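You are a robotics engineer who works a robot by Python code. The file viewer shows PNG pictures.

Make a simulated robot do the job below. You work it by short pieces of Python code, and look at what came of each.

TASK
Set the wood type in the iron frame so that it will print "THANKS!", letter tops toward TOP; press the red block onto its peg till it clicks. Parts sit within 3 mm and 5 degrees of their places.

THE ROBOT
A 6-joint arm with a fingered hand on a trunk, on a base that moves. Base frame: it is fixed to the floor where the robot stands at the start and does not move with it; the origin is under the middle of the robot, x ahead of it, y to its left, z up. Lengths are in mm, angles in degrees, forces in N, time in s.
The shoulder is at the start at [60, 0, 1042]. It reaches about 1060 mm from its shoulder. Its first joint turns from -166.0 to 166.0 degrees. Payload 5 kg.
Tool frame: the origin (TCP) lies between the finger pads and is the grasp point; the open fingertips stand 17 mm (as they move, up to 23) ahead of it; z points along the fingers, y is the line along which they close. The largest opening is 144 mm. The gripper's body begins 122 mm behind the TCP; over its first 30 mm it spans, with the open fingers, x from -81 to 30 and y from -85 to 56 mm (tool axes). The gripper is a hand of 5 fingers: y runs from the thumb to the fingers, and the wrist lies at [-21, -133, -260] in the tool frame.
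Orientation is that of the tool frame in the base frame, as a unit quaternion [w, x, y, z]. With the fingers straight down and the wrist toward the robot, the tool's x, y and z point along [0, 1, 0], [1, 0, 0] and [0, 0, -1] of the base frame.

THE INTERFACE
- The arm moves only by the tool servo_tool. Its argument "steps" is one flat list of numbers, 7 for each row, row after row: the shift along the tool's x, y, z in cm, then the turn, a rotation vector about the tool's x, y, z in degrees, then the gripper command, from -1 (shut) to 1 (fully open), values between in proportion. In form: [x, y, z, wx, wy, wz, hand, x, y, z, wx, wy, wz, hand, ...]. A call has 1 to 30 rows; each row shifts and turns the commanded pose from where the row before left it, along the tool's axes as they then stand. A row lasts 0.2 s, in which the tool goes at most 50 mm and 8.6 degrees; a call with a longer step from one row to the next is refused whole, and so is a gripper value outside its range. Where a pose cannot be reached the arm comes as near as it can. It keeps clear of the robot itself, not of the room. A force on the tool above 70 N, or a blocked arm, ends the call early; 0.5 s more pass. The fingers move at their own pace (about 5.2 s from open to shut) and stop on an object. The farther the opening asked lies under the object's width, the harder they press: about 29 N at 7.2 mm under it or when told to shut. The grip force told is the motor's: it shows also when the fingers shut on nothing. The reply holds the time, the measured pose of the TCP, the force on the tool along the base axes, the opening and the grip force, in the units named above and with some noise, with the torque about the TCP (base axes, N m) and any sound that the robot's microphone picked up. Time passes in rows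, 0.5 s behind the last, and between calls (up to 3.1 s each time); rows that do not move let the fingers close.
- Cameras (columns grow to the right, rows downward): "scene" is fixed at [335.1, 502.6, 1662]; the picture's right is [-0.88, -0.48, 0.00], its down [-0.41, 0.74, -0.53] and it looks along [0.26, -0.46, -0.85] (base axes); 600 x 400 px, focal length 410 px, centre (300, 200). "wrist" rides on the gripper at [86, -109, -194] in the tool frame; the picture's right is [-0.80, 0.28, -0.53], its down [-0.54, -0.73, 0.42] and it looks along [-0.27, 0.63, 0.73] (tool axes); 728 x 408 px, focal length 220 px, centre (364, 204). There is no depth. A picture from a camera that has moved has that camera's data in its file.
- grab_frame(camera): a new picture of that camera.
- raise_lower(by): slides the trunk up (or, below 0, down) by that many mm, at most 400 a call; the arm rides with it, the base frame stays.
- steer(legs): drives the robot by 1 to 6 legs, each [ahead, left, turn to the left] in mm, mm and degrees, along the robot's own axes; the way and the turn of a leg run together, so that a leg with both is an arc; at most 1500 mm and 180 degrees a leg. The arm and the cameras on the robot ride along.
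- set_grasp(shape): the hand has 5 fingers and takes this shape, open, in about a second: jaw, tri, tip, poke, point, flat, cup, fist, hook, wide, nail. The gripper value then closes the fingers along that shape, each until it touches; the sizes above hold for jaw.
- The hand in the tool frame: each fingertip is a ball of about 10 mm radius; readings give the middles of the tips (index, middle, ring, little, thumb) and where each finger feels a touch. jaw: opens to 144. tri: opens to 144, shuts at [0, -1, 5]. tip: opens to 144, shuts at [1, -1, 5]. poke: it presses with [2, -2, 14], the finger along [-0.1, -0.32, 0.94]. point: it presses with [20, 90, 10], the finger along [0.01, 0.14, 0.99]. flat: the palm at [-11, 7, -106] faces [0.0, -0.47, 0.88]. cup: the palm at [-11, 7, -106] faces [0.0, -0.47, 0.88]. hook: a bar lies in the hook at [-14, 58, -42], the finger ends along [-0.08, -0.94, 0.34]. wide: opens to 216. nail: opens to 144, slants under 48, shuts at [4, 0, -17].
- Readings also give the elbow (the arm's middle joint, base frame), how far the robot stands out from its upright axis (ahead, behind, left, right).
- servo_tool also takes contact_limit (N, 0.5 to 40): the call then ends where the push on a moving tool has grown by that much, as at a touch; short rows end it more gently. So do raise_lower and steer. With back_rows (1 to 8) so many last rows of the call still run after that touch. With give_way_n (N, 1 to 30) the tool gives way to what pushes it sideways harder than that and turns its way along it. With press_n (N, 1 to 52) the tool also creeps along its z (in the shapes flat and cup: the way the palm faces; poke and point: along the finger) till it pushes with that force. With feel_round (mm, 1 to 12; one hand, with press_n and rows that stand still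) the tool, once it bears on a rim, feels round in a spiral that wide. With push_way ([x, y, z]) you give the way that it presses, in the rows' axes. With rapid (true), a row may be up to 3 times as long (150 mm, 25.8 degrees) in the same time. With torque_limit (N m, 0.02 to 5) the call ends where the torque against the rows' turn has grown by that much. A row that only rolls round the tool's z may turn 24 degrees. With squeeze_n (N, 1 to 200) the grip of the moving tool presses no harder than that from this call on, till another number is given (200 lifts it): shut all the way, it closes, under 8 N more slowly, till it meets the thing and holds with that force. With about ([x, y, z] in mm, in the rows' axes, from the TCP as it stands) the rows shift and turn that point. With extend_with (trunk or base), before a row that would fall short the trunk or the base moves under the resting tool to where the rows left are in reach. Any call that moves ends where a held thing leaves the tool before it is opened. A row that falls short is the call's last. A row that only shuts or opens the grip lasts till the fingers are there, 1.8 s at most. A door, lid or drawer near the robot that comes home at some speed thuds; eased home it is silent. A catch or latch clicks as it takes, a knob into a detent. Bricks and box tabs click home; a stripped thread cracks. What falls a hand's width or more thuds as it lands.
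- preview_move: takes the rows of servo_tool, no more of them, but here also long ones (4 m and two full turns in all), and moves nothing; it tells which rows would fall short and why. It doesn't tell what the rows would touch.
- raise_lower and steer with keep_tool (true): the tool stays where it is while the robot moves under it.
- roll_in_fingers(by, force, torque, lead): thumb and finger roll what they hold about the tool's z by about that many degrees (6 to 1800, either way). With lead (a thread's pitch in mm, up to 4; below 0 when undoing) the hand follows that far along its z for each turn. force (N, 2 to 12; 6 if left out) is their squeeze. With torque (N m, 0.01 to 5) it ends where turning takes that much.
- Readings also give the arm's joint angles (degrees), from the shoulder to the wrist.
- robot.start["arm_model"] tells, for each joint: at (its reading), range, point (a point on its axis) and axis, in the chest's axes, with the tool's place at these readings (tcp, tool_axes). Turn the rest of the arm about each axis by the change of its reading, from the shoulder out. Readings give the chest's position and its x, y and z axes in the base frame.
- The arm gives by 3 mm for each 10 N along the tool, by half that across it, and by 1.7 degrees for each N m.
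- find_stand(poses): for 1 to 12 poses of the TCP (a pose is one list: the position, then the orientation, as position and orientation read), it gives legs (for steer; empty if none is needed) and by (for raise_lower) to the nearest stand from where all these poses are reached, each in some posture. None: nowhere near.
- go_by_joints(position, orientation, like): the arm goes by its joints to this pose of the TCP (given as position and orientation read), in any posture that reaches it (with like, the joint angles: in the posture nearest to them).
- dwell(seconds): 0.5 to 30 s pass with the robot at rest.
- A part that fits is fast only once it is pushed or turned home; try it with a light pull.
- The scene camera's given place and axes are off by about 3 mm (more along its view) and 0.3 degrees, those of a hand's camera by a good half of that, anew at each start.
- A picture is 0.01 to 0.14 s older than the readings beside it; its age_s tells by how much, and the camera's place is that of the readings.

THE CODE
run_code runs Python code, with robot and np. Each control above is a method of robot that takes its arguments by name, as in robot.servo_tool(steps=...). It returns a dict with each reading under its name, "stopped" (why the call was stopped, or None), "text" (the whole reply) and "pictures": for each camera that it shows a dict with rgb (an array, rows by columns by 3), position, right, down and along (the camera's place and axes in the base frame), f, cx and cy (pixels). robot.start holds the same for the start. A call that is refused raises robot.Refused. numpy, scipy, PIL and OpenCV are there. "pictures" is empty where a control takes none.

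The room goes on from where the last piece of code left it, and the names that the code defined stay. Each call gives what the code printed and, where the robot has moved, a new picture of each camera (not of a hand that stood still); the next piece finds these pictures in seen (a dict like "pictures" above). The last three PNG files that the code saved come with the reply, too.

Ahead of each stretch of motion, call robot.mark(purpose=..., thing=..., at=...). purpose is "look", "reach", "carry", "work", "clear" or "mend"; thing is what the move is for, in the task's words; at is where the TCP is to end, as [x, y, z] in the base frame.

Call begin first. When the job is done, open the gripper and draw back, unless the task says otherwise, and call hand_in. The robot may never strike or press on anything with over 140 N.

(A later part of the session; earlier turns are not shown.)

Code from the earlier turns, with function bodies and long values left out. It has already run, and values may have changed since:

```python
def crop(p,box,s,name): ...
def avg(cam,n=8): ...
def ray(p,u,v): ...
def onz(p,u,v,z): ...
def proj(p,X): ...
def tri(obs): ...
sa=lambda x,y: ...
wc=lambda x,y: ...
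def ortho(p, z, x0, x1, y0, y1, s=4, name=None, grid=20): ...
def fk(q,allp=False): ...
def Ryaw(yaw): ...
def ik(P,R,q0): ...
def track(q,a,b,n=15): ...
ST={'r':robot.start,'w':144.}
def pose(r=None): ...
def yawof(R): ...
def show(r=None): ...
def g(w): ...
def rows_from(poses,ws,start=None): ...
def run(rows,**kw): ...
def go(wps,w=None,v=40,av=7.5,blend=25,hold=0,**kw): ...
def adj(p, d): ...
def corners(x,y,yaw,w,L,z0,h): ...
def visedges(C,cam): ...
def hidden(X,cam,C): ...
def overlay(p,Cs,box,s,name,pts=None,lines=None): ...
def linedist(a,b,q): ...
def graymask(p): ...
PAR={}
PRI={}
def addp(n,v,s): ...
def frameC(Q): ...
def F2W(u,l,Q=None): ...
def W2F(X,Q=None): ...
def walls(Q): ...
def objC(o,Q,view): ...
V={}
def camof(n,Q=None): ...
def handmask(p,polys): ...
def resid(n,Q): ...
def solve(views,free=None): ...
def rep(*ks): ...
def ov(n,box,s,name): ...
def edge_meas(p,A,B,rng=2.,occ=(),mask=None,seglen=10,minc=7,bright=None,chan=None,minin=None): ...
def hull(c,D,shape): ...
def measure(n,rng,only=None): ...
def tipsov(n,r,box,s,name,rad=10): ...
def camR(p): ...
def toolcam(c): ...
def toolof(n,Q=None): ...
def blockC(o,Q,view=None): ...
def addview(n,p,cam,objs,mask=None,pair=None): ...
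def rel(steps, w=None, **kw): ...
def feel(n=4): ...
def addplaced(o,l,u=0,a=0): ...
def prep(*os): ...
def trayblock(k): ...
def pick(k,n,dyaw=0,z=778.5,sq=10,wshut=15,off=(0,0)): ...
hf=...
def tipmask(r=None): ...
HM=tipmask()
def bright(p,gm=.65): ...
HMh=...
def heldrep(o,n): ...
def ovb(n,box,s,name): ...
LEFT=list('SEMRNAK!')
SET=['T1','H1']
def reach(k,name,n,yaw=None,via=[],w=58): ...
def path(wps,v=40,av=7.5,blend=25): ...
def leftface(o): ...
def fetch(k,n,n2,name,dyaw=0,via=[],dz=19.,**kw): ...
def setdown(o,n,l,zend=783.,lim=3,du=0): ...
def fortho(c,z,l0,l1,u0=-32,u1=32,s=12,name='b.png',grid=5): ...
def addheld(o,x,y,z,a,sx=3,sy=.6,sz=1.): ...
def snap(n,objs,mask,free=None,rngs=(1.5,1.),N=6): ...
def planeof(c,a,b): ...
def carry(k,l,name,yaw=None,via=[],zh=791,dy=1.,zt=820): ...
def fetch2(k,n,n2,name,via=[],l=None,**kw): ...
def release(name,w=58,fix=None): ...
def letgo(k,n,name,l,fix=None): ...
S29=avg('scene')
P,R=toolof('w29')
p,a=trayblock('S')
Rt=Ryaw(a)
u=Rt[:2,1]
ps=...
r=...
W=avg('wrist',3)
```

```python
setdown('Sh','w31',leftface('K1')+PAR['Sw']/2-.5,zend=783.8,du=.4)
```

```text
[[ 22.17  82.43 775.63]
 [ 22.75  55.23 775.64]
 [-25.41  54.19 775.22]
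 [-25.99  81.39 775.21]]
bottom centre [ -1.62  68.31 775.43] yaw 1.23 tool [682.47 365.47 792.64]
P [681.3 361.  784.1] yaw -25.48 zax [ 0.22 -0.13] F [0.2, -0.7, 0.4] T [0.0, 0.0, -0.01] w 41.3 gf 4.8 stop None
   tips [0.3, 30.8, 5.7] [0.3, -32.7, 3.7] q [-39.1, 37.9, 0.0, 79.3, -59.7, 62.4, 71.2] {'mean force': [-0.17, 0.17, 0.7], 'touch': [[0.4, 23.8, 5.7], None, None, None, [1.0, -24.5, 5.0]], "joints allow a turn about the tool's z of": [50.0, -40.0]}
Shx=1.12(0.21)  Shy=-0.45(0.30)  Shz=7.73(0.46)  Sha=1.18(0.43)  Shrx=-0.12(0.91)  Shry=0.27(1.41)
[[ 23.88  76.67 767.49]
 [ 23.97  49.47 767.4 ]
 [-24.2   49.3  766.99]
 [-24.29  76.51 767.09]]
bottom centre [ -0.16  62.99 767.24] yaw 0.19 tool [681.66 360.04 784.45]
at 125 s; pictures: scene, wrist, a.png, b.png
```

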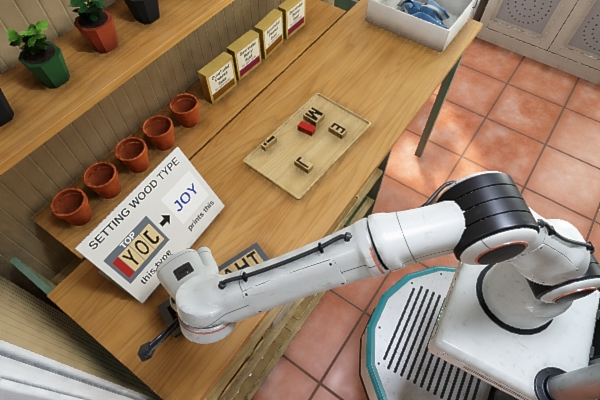

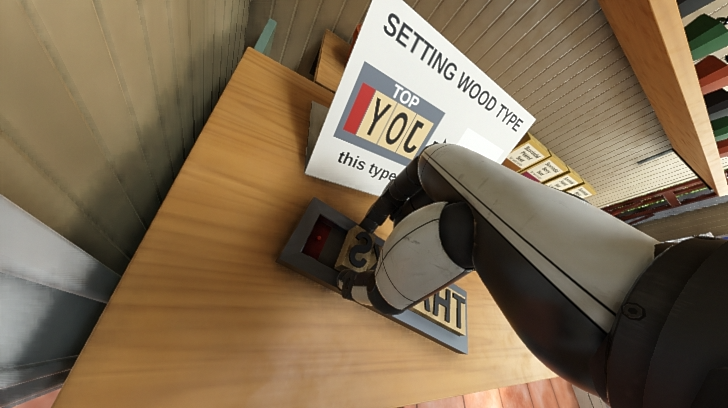

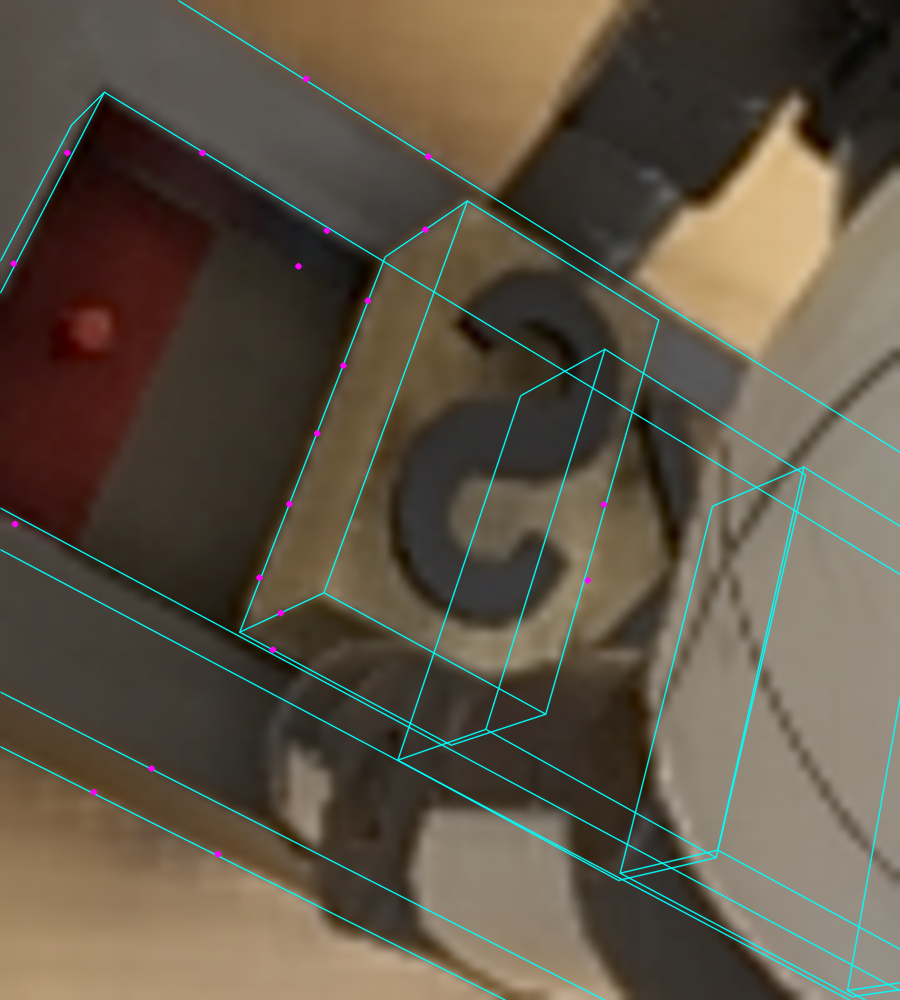

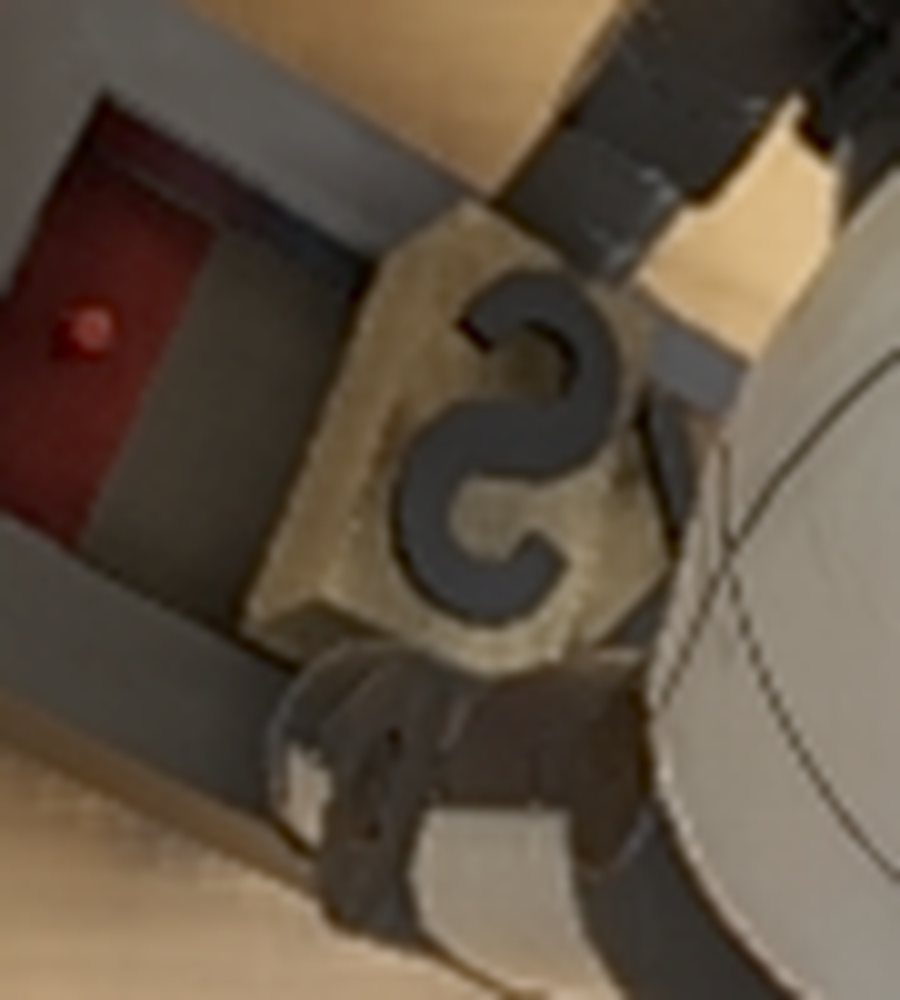

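```python
letgo('S','w32','wood type S',63.2,fix=(0,0,-.6,0))
```

```text
P [679.2 360.8 802. ] yaw -25.48 zax [ 0.38 -0.17] F [-0.3, 0.1, 0.5] T [0.0, -0.02, 0.01] w 56.9 gf 0.1 stop None
   tips [0.2, 38.5, 5.5] [0.4, -40.6, 5.1] q [-39.2, 36.7, 0.0, 78.6, -59.4, 64.2, 69.1] {"joints allow a turn about the tool's z of": [50.0, -40.0]}
T1 u 0.09 l -100.10 [-114.88 -85.33] a 0.15
H1 u 0.22 l -69.19 [-85.73 -52.65] a 0.57
A1 u 0.76 l -34.25 [-52.84 -15.67] a -0.04
N1 u 0.40 l 1.09 [-16.51 18.69] a -0.02
K1 u 0.15 l 33.02 [17.44 48.60] a 0.02
S1 u 0.05 l 63.49 [49.89 77.10] a 0.26
at 127 s; pictures: scene, wrist, a.png, b.png
```

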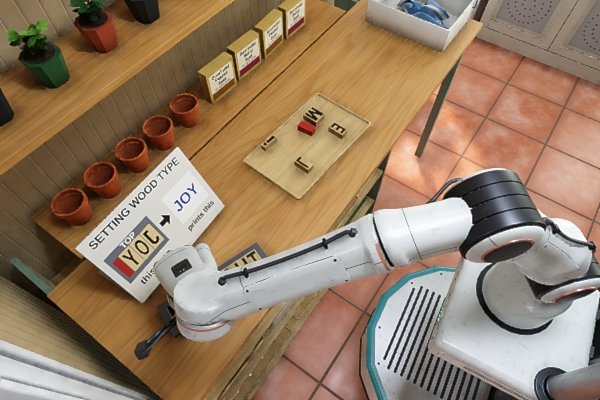

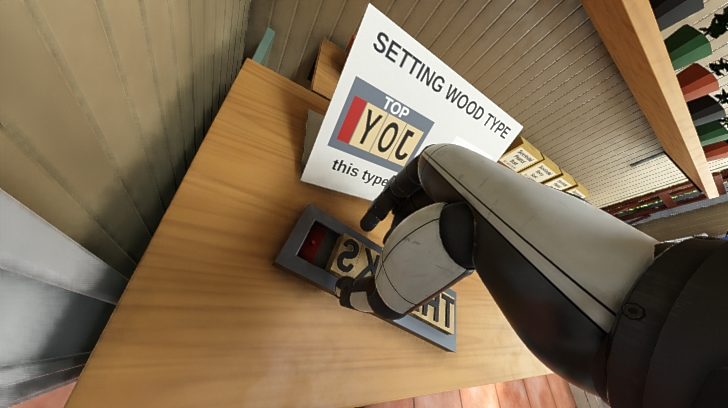

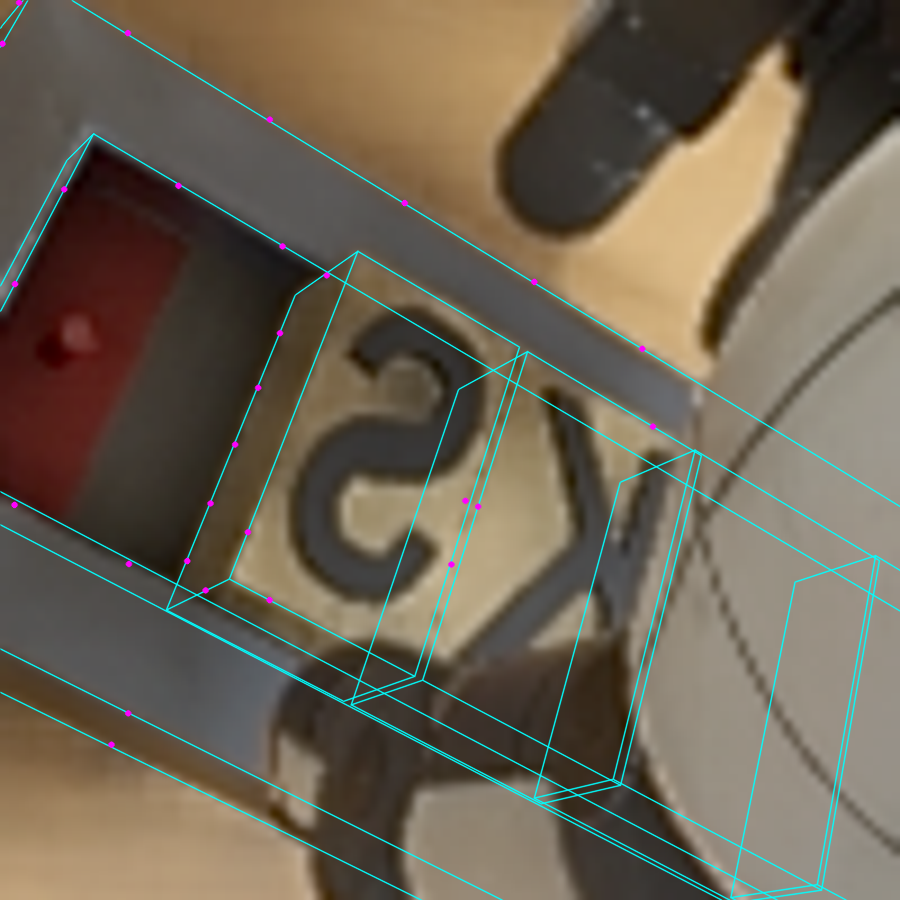

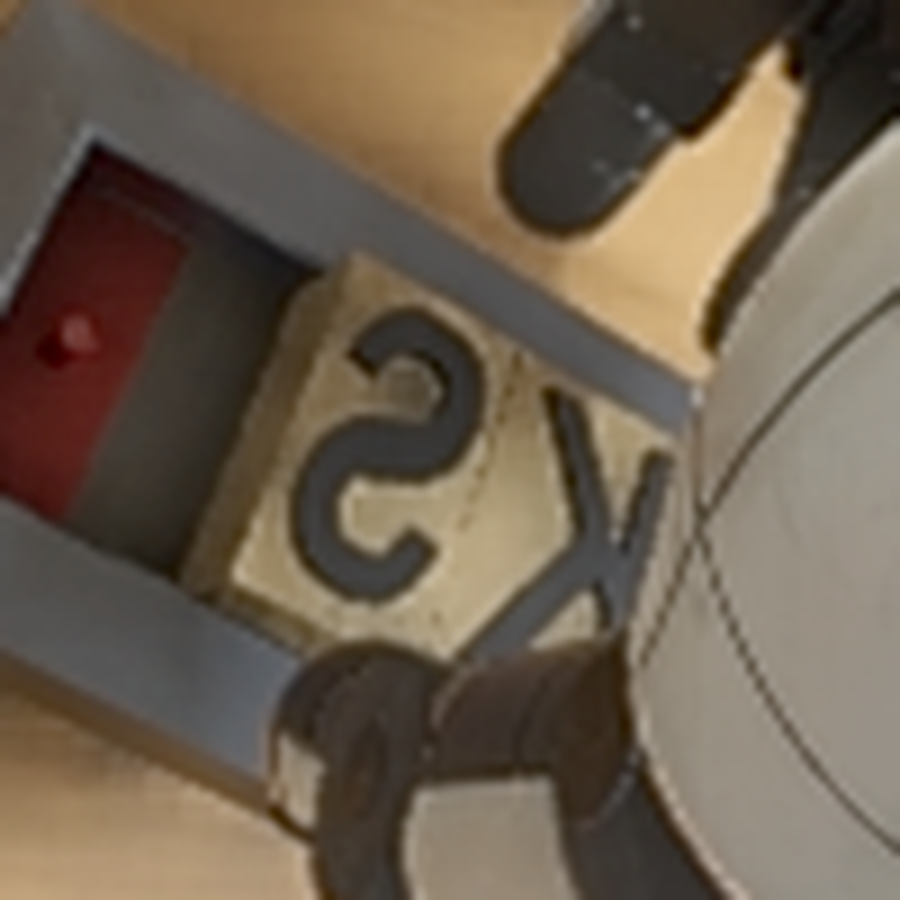

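```python
addplaced('K1',34.1,0,0)
p,a=trayblock('!');print(p,a);P,R=pose()
robot.mark(purpose='reach',thing='wood type !',at=[*p.round(1).tolist(),776.5])
r=go([[P[0],P[1]-20,815,-27],[712,120,815,-63],[p[0]-5,p[1]+18,812,a+2],[*p,803,a]],v=38,av=8,blend=20)
n='w33';W=snap(n,[x+'0' for x in LEFT]+['Fo','Fi'],HM)
print(trayblock('!'),toolof(n)[0],len(V[n]['obs']),np.array([PAR[n+'_%d'%i] for i in range(6)]));ovb(n,(290,160,430,300),7,'a.png')
crop(avg('scene'),(150,235,285,345),8,'c.png')
```

```text
[ 768.33 -108.85] -102.24684828306734
P [ 768.5 -109.7  801.3] yaw -102.40 zax [-0.32  0.27] F [-0.3, 0.3, -0.6] T [0.0, 0.02, 0.0] w 56.9 gf 0.1 stop None
   tips [0.2, 38.5, 5.5] [0.4, -40.6, 5.1] q [-1.9, 53.3, 0.0, 50.2, -68.9, 106.1, 75.7] {"joints allow a turn about the tool's z of": [10.0, -80.0]}
(array([ 768.33, -108.85]), np.float64(-102.24684828306734)) [ 767.15 -108.97  802.24] 15 [ 0.21 -0.46  0.08  0.08  0.01 -0.03]
at 130 s; pictures: scene, wrist, a.png, c.png
```

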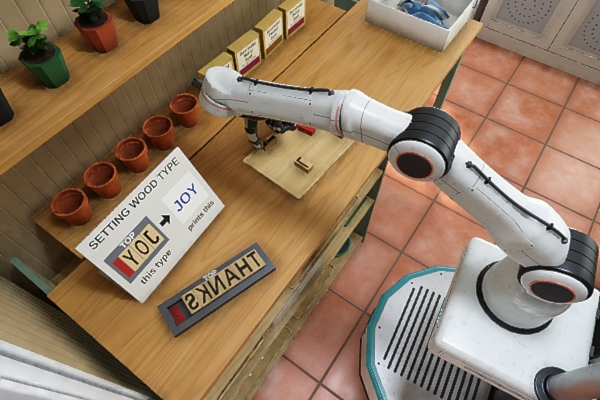

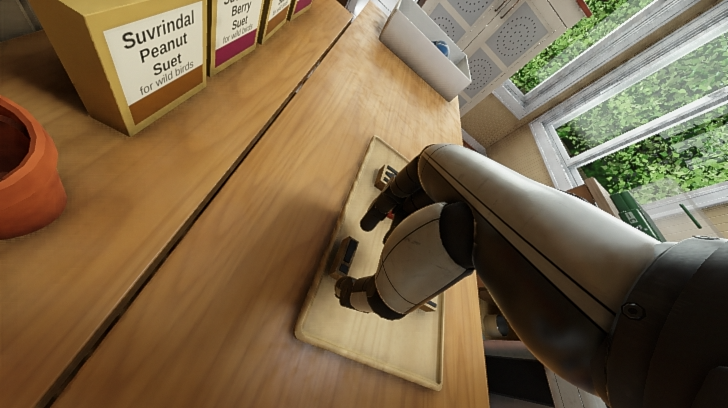

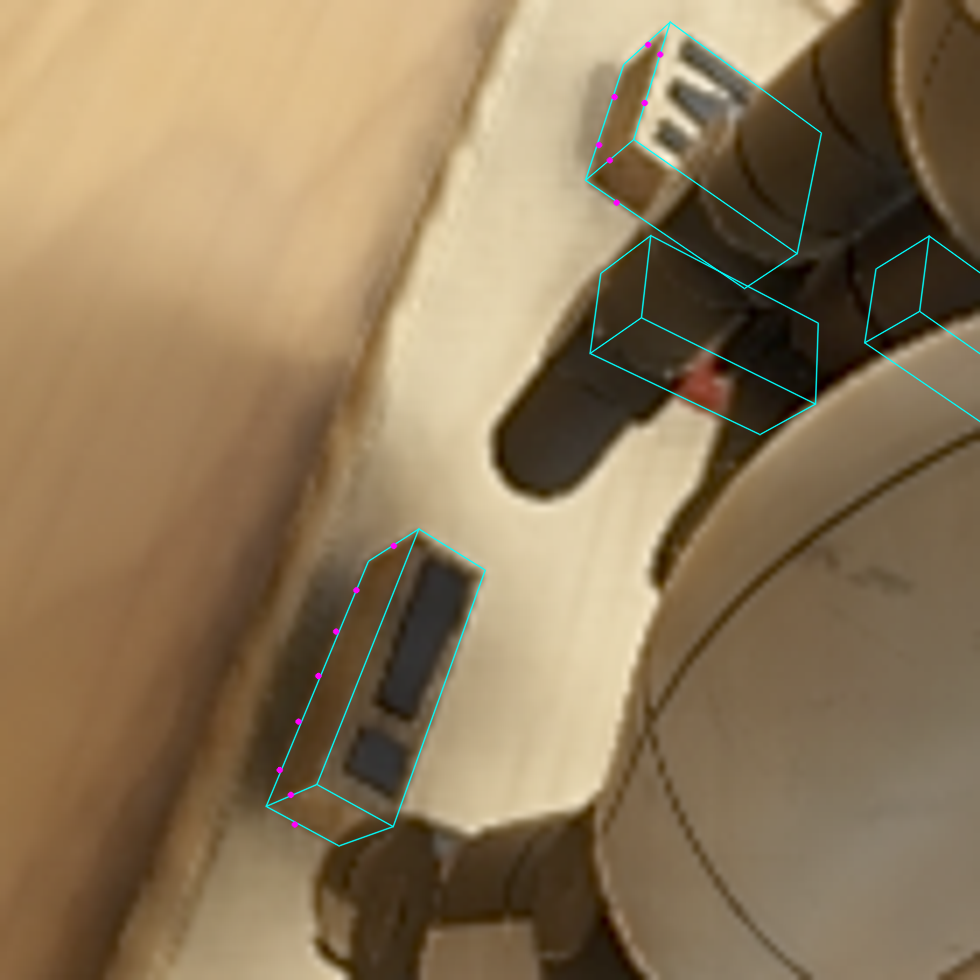

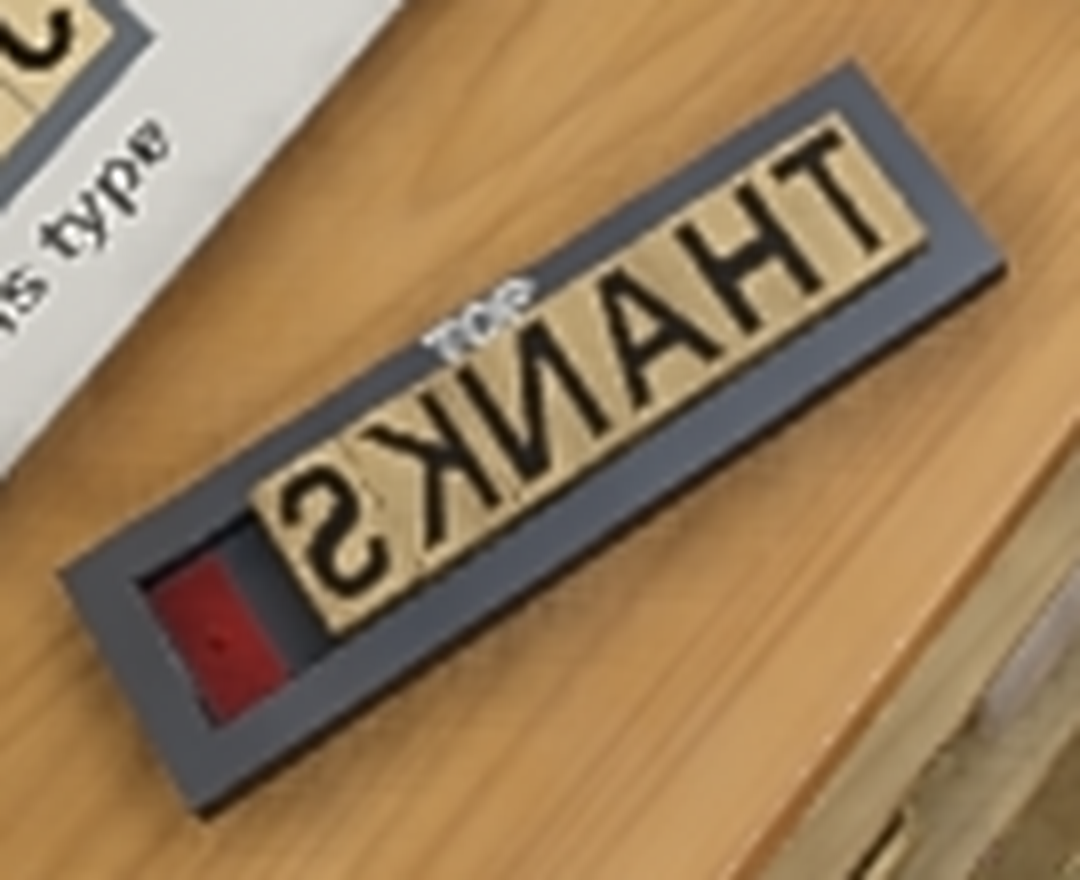

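```python
def pick2(k,n,z):
    P,R=toolof(n);p,a=trayblock(k);Rt=Ryaw(a)
    zs=np.linspace(P[2],z,int(np.ceil((P[2]-z)/5))+1)[1:]
    r=run(rows_from([(np.r_[p,zz],Rt) for zz in zs],[ST['w']]*len(zs),(P,R)),contact_limit=4)
    if r['stopped']: return False
    snap(n+'d',[x+'0' for x in LEFT],HM,N=4);P,R=toolof(n+'d');e=R.T@(np.r_[p,z]-P);print('off',e);ovb(n+'d',(310,205,400,305),10,'c.png')
    if np.abs(e).max()>3: return False
    pre=[[*(e/10),0,0,0,g(ST['w'])]] if np.abs(e).max()>.9 else []
    ST['w']=30;r=run(pre+[[0,0,0,0,0,0,g(30)]]*2,squeeze_n=5)
    t=r.get('touch');return bool(t and t[0] and t[4])
if pick2('!','w33',PAR['z0']+19.2): print(fetch2('!','w33','w34','wood type !',via=[[712,120,815,-63]],zt=815))
```

```text
P [ 770.  -109.5  777.1] yaw -102.40 zax [ 0.1  -0.13] F [0.3, 0.7, -0.5] T [0.01, 0.02, -0.01] w 56.9 gf 0.0 stop None
   tips [0.2, 38.5, 5.5] [0.4, -40.6, 5.1] q [-2.0, 54.8, 0.0, 51.3, -68.1, 103.2, 78.8] {"joints allow a turn about the tool's z of": [10.0, -80.0]}
off [-2.02  0.41  1.17]
P [ 769.7 -109.6  775.7] yaw -102.40 zax [ 0.1  -0.13] F [-0.3, 0.9, -0.6] T [0.02, 0.02, -0.02] w 42.5 gf 5.4 stop None
   tips [-0.9, 32.2, 6.6] [0.7, -32.8, 4.3] q [-2.0, 54.5, 0.0, 52.0, -67.9, 102.7, 79.4] {'mean force': [-0.01, -0.08, 0.09], 'touch': [[-0.3, 24.1, 6.3], None, None, None, [0.0, -23.8, 3.5]], "joints allow a turn about the tool's z of": [20.0, -80.0]}
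grasp z 776.6081379528524
P [687.9 385.7 791.5] yaw -24.34 zax [-0.03 -0.16] F [0.0, 0.1, 0.2] T [0.03, -0.04, 0.02] w 41.6 gf 4.6 stop None
   tips [-0.9, 32.2, 6.6] [-1.2, -33.3, 4.3] q [-40.2, 40.7, 0.0, 73.6, -58.8, 65.2, 67.7] {'touch': [[0.6, 25.1, 5.8], None, None, None, [-0.8, -23.9, 4.6]], "joints allow a turn about the tool's z of": [40.0, -40.0]}
!hx=-0.56(0.22)  !hy=0.64(0.39)  !hz=9.27(0.46)  !ha=1.81(0.70)  !hrx=0.20(0.96)  !hry=1.39(0.86)
[[ 19.94  95.1  771.95]
 [ 20.41  80.71 771.64]
 [-27.73  79.13 771.79]
 [-28.21  93.51 772.09]]
bottom centre [ -3.9   87.11 771.87] yaw 1.89 tool [688.08 385.32 790.61]
True
at 139 s; pictures: scene, wrist, c.png, b.png, a.png
```

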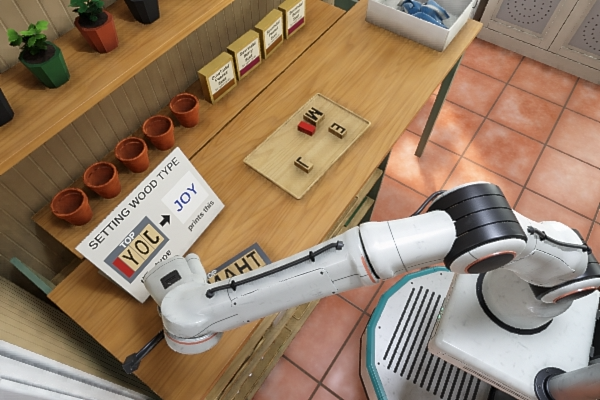

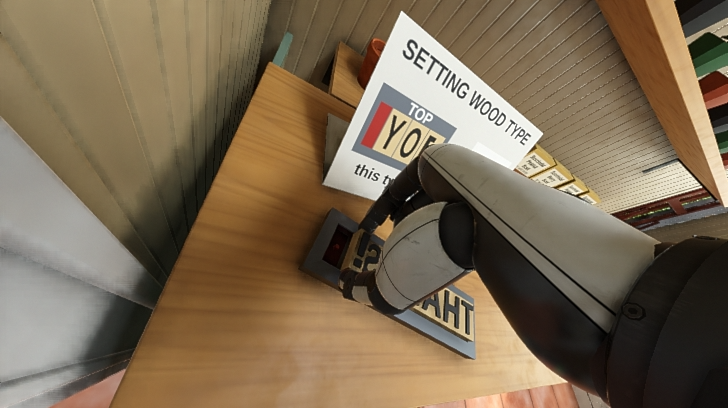

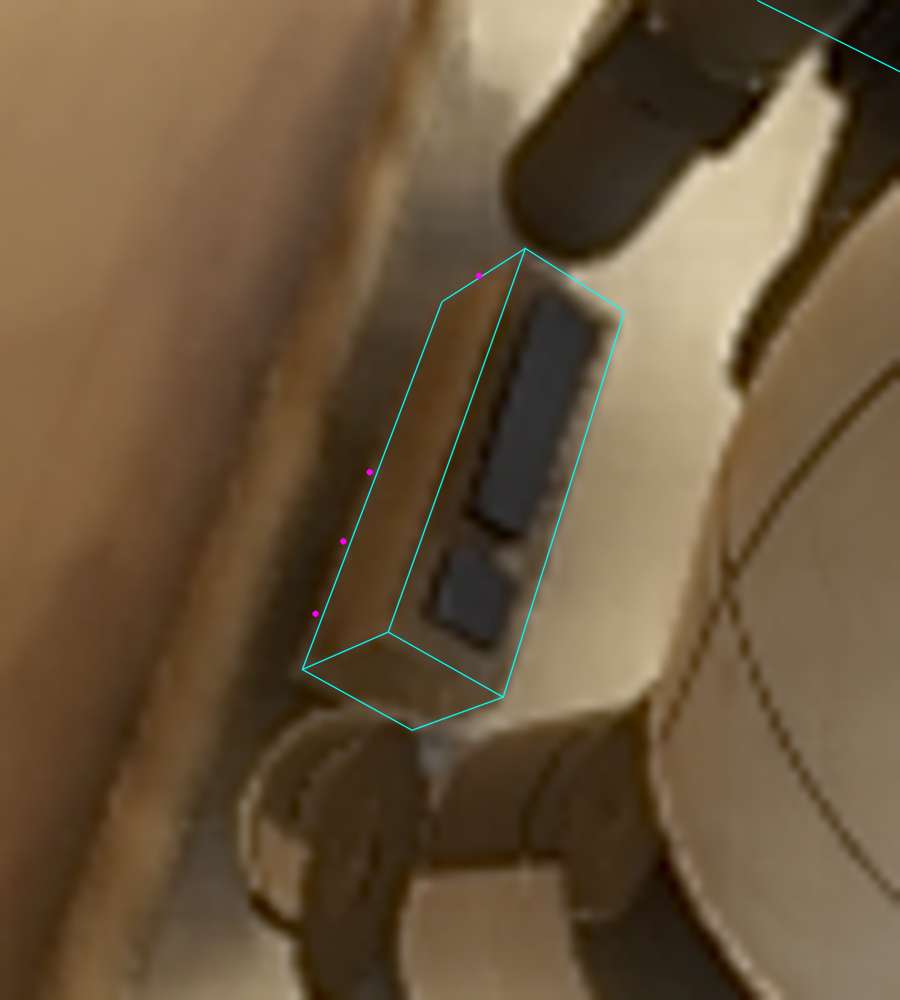

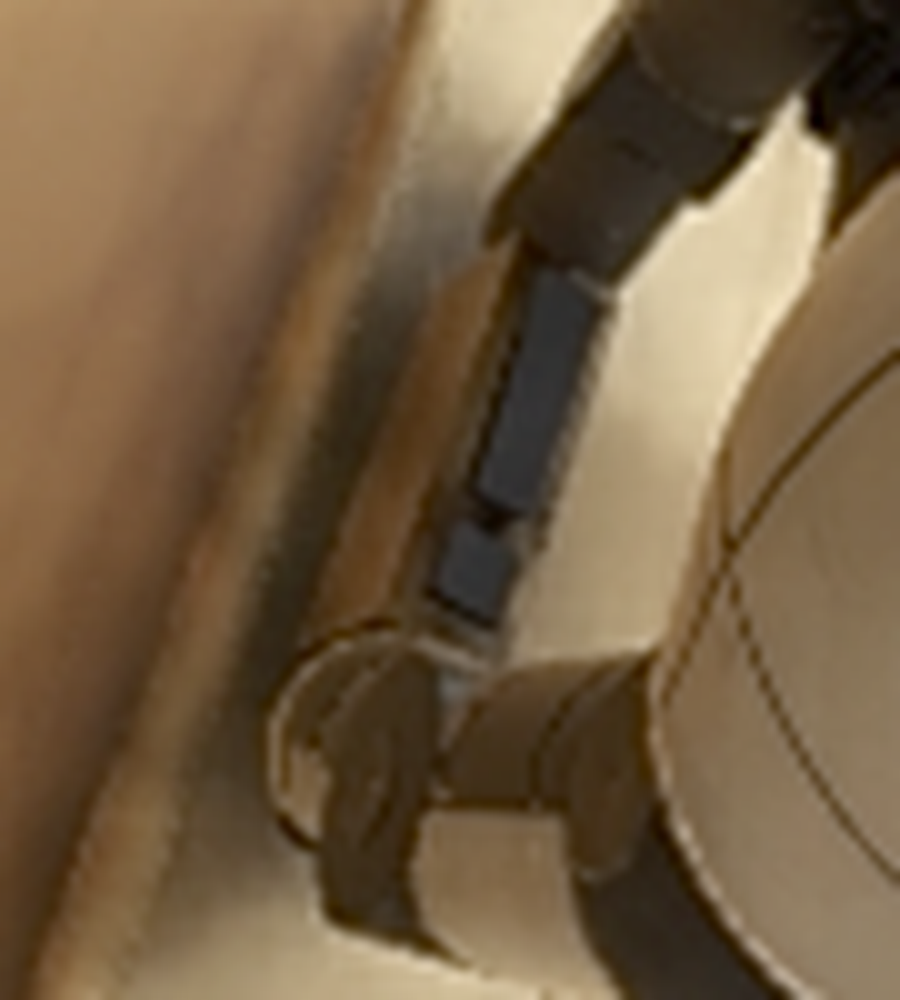

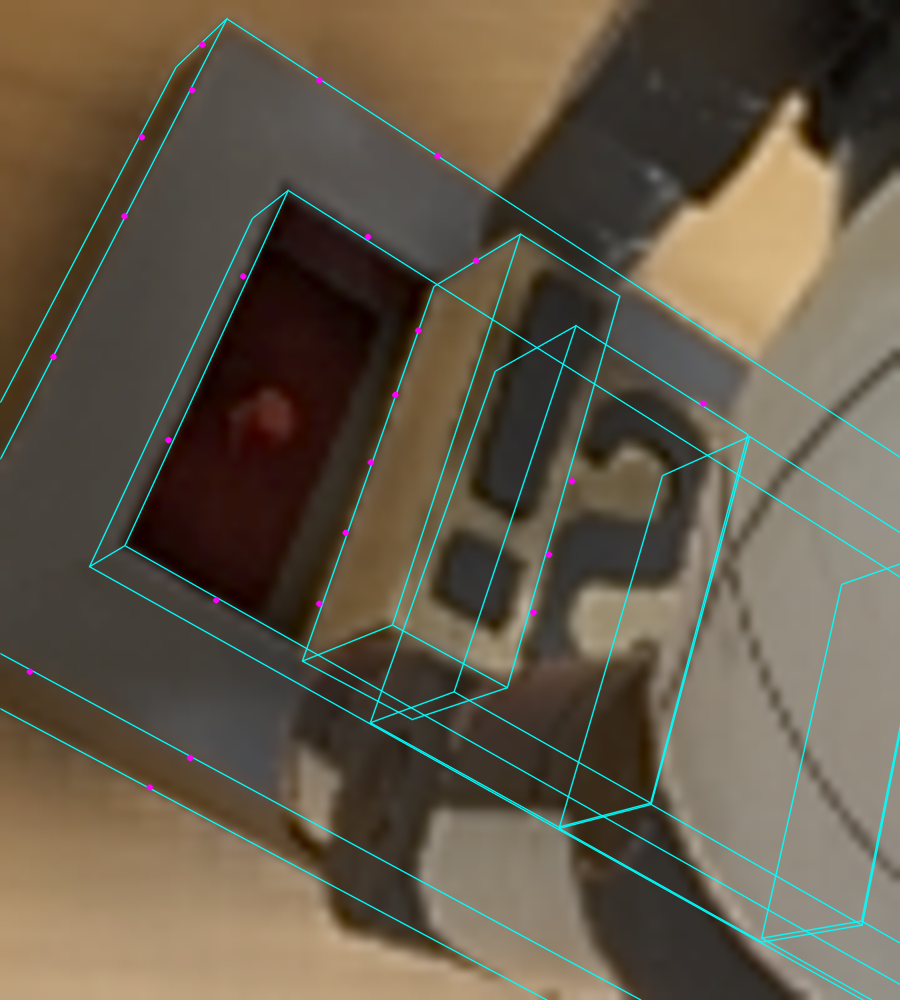

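```python
PRI['!hy']=(.3,.35)
setdown('!h','w35',leftface('S1')+PAR['!w']/2-.6,zend=783.8,du=.3)
```

```text
[[ 19.66  95.16 772.01]
 [ 20.16  80.77 771.72]
 [-27.98  79.09 771.81]
 [-28.48  93.48 772.11]]
bottom centre [ -4.16  87.13 771.91] yaw 2.00 tool [688.08 385.32 790.61]
P [690.6 381.6 784.2] yaw -26.24 zax [-0.1  -0.06] F [-1.3, -0.7, 1.3] T [-0.01, 0.01, 0.03] w 41.6 gf 4.7 stop stopped in row 6: the force on the tool changed by as much as was asked; the commanded pose now lies on the row's line, as far along as the tool got
   tips [-0.9, 32.2, 6.6] [-0.1, -33.6, 4.3] q [-40.0, 41.7, 0.0, 72.8, -59.4, 66.4, 69.0] {'touch': [[0.8, 25.7, 8.6], None, None, None, [0.4, -24.1, 4.1]], "joints allow a turn about the tool's z of": [40.0, -50.0], 'stopped in row 6': "the force on the tool changed by as much as was asked; the commanded pose now lies on the row's line, as far along as the tool got"}
!hx=0.08(0.22)  !hy=0.71(0.53)  !hz=9.06(0.47)  !ha=0.53(0.68)  !hrx=-0.00(0.97)  !hry=3.23(1.17)
[[ 24.47  91.66 766.33]
 [ 24.13  77.28 765.57]
 [-24.03  78.43 765.51]
 [-23.69  92.81 766.27]]
bottom centre [  0.22  85.05 765.92] yaw -1.37 tool [690.47 380.95 784.44]
at 141 s; pictures: scene, wrist, a.png, b.png
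```

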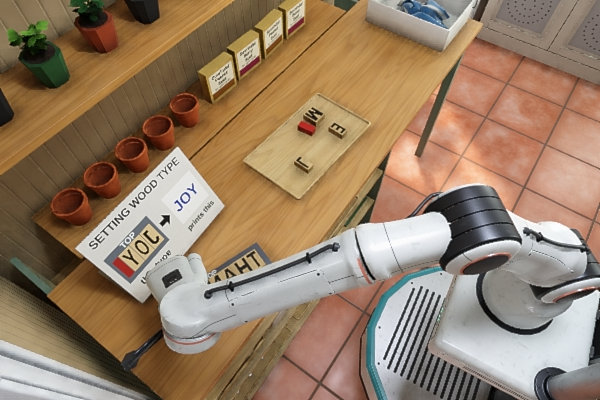

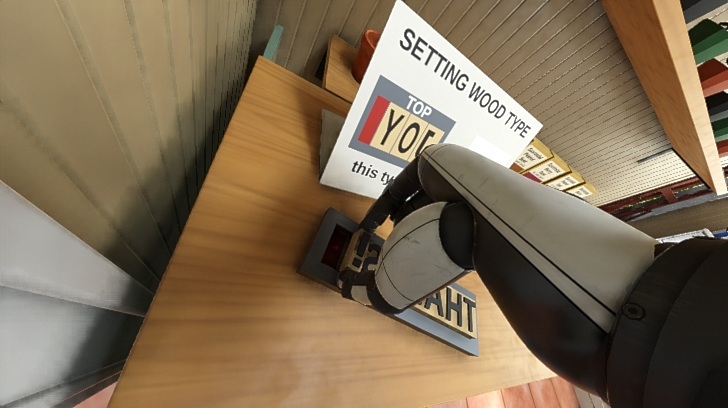

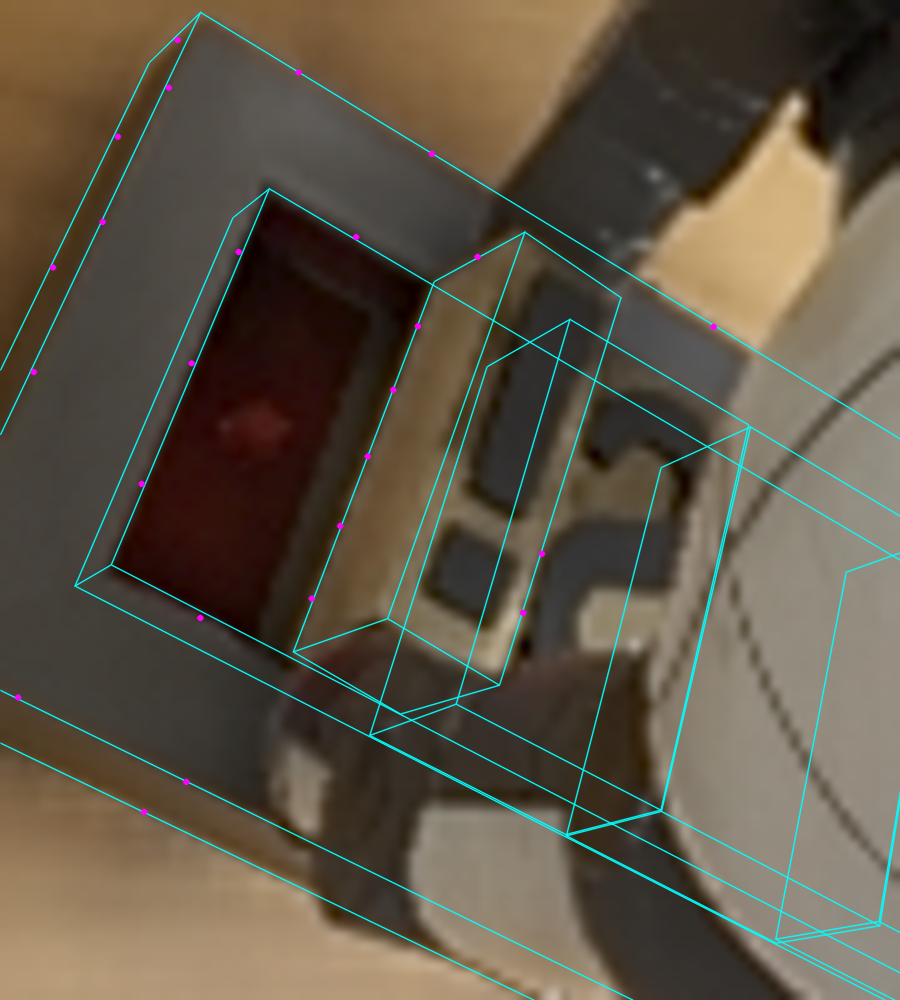

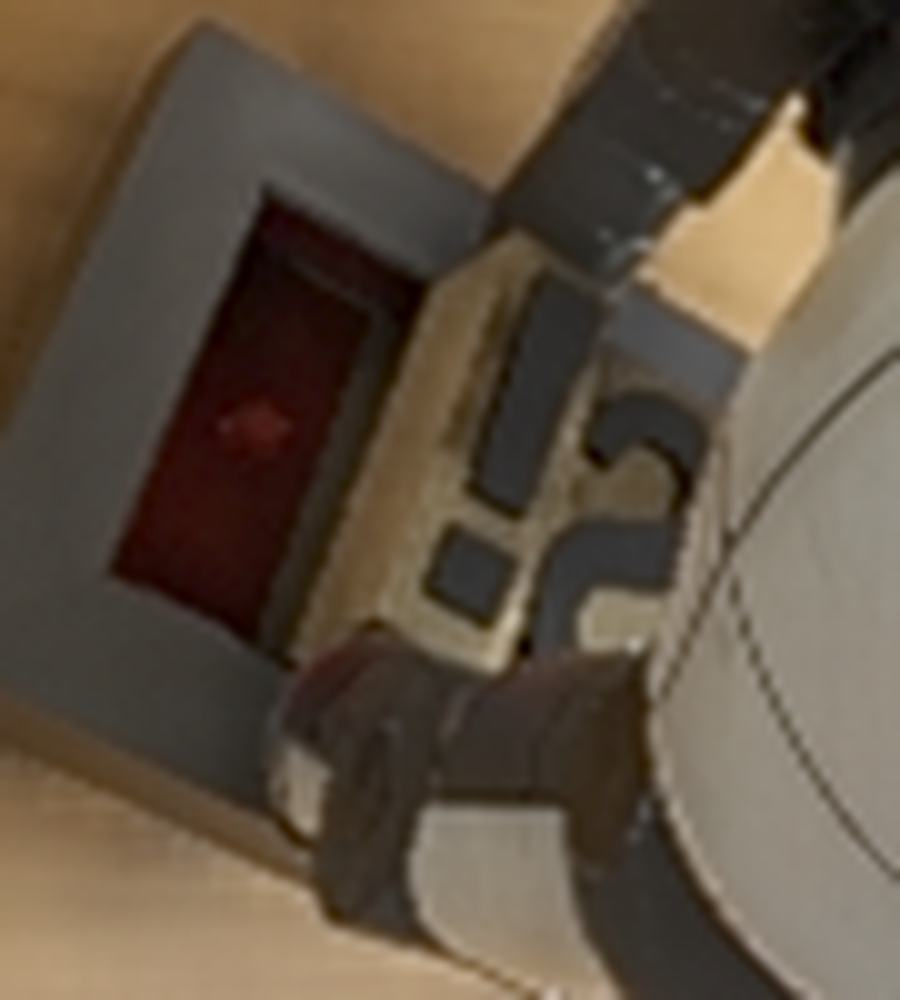

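```python
r=rel([(0,-.4,.5,.9)])
for c in hf('!h'): PRI[c]=(PAR[c] if c[-2:]!='ry' else 1.,PRI[c][1])
W=snap('w36',['!h']+SET+['Fo','Fi'],HMh,hf('!h'));rep('!h');heldrep('!h','w36');ovb('w36',(310,205,400,305),10,'a.png')
```

```text
P [691.  380.8 784.2] yaw -25.42 zax [-0.13 -0.22] F [-0.8, 0.5, 1.2] T [-0.05, -0.08, -0.04] w 41.3 gf 5.3 stop None
   tips [-0.9, 32.2, 6.6] [-0.1, -33.6, 4.3] q [-40.0, 41.4, 0.0, 73.4, -59.4, 65.6, 68.6] {'touch': [[0.9, 26.3, 8.0], None, None, None, [0.1, -24.0, 4.1]], "joints allow a turn about the tool's z of": [40.0, -40.0]}
!hx=0.19(0.22)  !hy=0.84(0.52)  !hz=8.91(0.47)  !ha=0.34(0.69)  !hrx=0.02(0.97)  !hry=3.66(1.21)
[[ 24.72  91.06 766.59]
 [ 24.54  76.69 765.75]
 [-23.63  77.31 765.69]
 [-23.45  91.69 766.52]]
bottom centre [  0.54  84.19 766.14] yaw -0.75 tool [690.22 379.97 784.51]
at 142 s; pictures: scene, wrist, a.png
```

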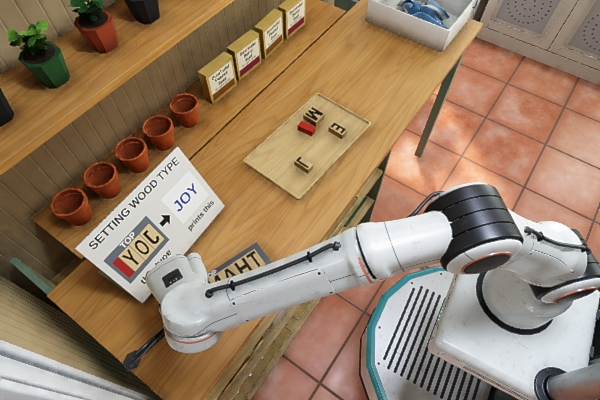

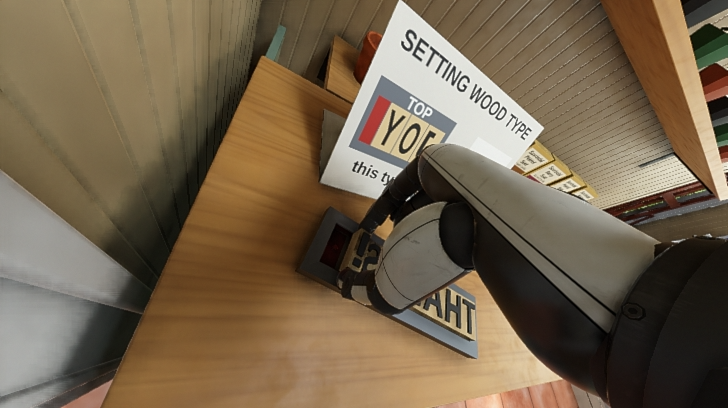

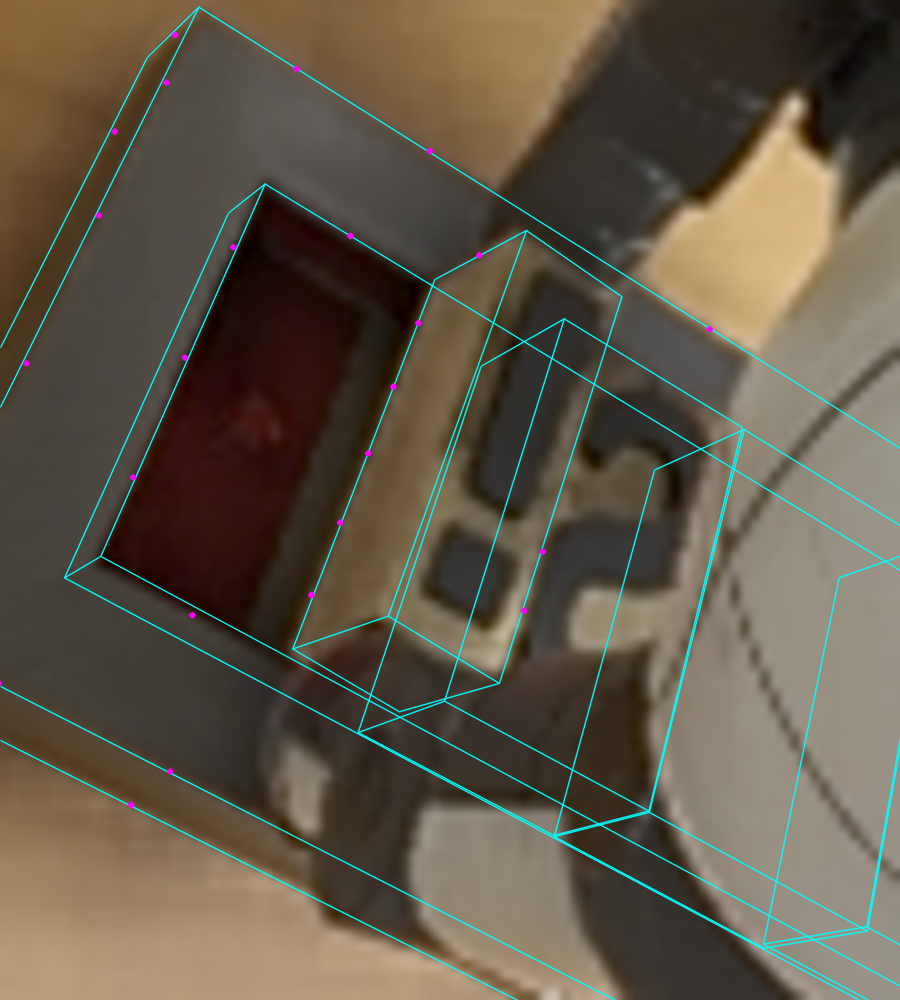

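```python
letgo('!','w37','wood type !',84.3)
fortho(bright(camof('w37'),.5),PAR['Fz']-PAR['Fd'],60,135,name='c.png');
```

```text
P [689.5 380.4 802.3] yaw -25.42 zax [-0.13 -0.22] F [-0.5, -0.2, -1.0] T [0.02, -0.04, 0.0] w 56.7 gf 0.1 stop None
   tips [-0.8, 39.1, 6.7] [0.3, -39.9, 5.2] q [-39.9, 40.1, 0.0, 72.7, -59.0, 67.3, 66.5] {"joints allow a turn about the tool's z of": [40.0, -50.0]}
T1 u 0.09 l -100.10 [-114.88 -85.33] a 0.15
H1 u 0.22 l -69.19 [-85.73 -52.65] a 0.57
A1 u 0.76 l -34.25 [-52.84 -15.67] a -0.04
N1 u 0.40 l 1.09 [-16.51 18.69] a -0.02
K1 u -0.00 l 34.10 [18.52 49.68] a 0.00
S1 u -0.00 l 63.20 [49.60 76.80] a 0.00
!1 u 1.69 l 83.82 [76.62 91.02] a 3.03
at 144 s; pictures: scene, wrist, a.png, b.png, c.png
```

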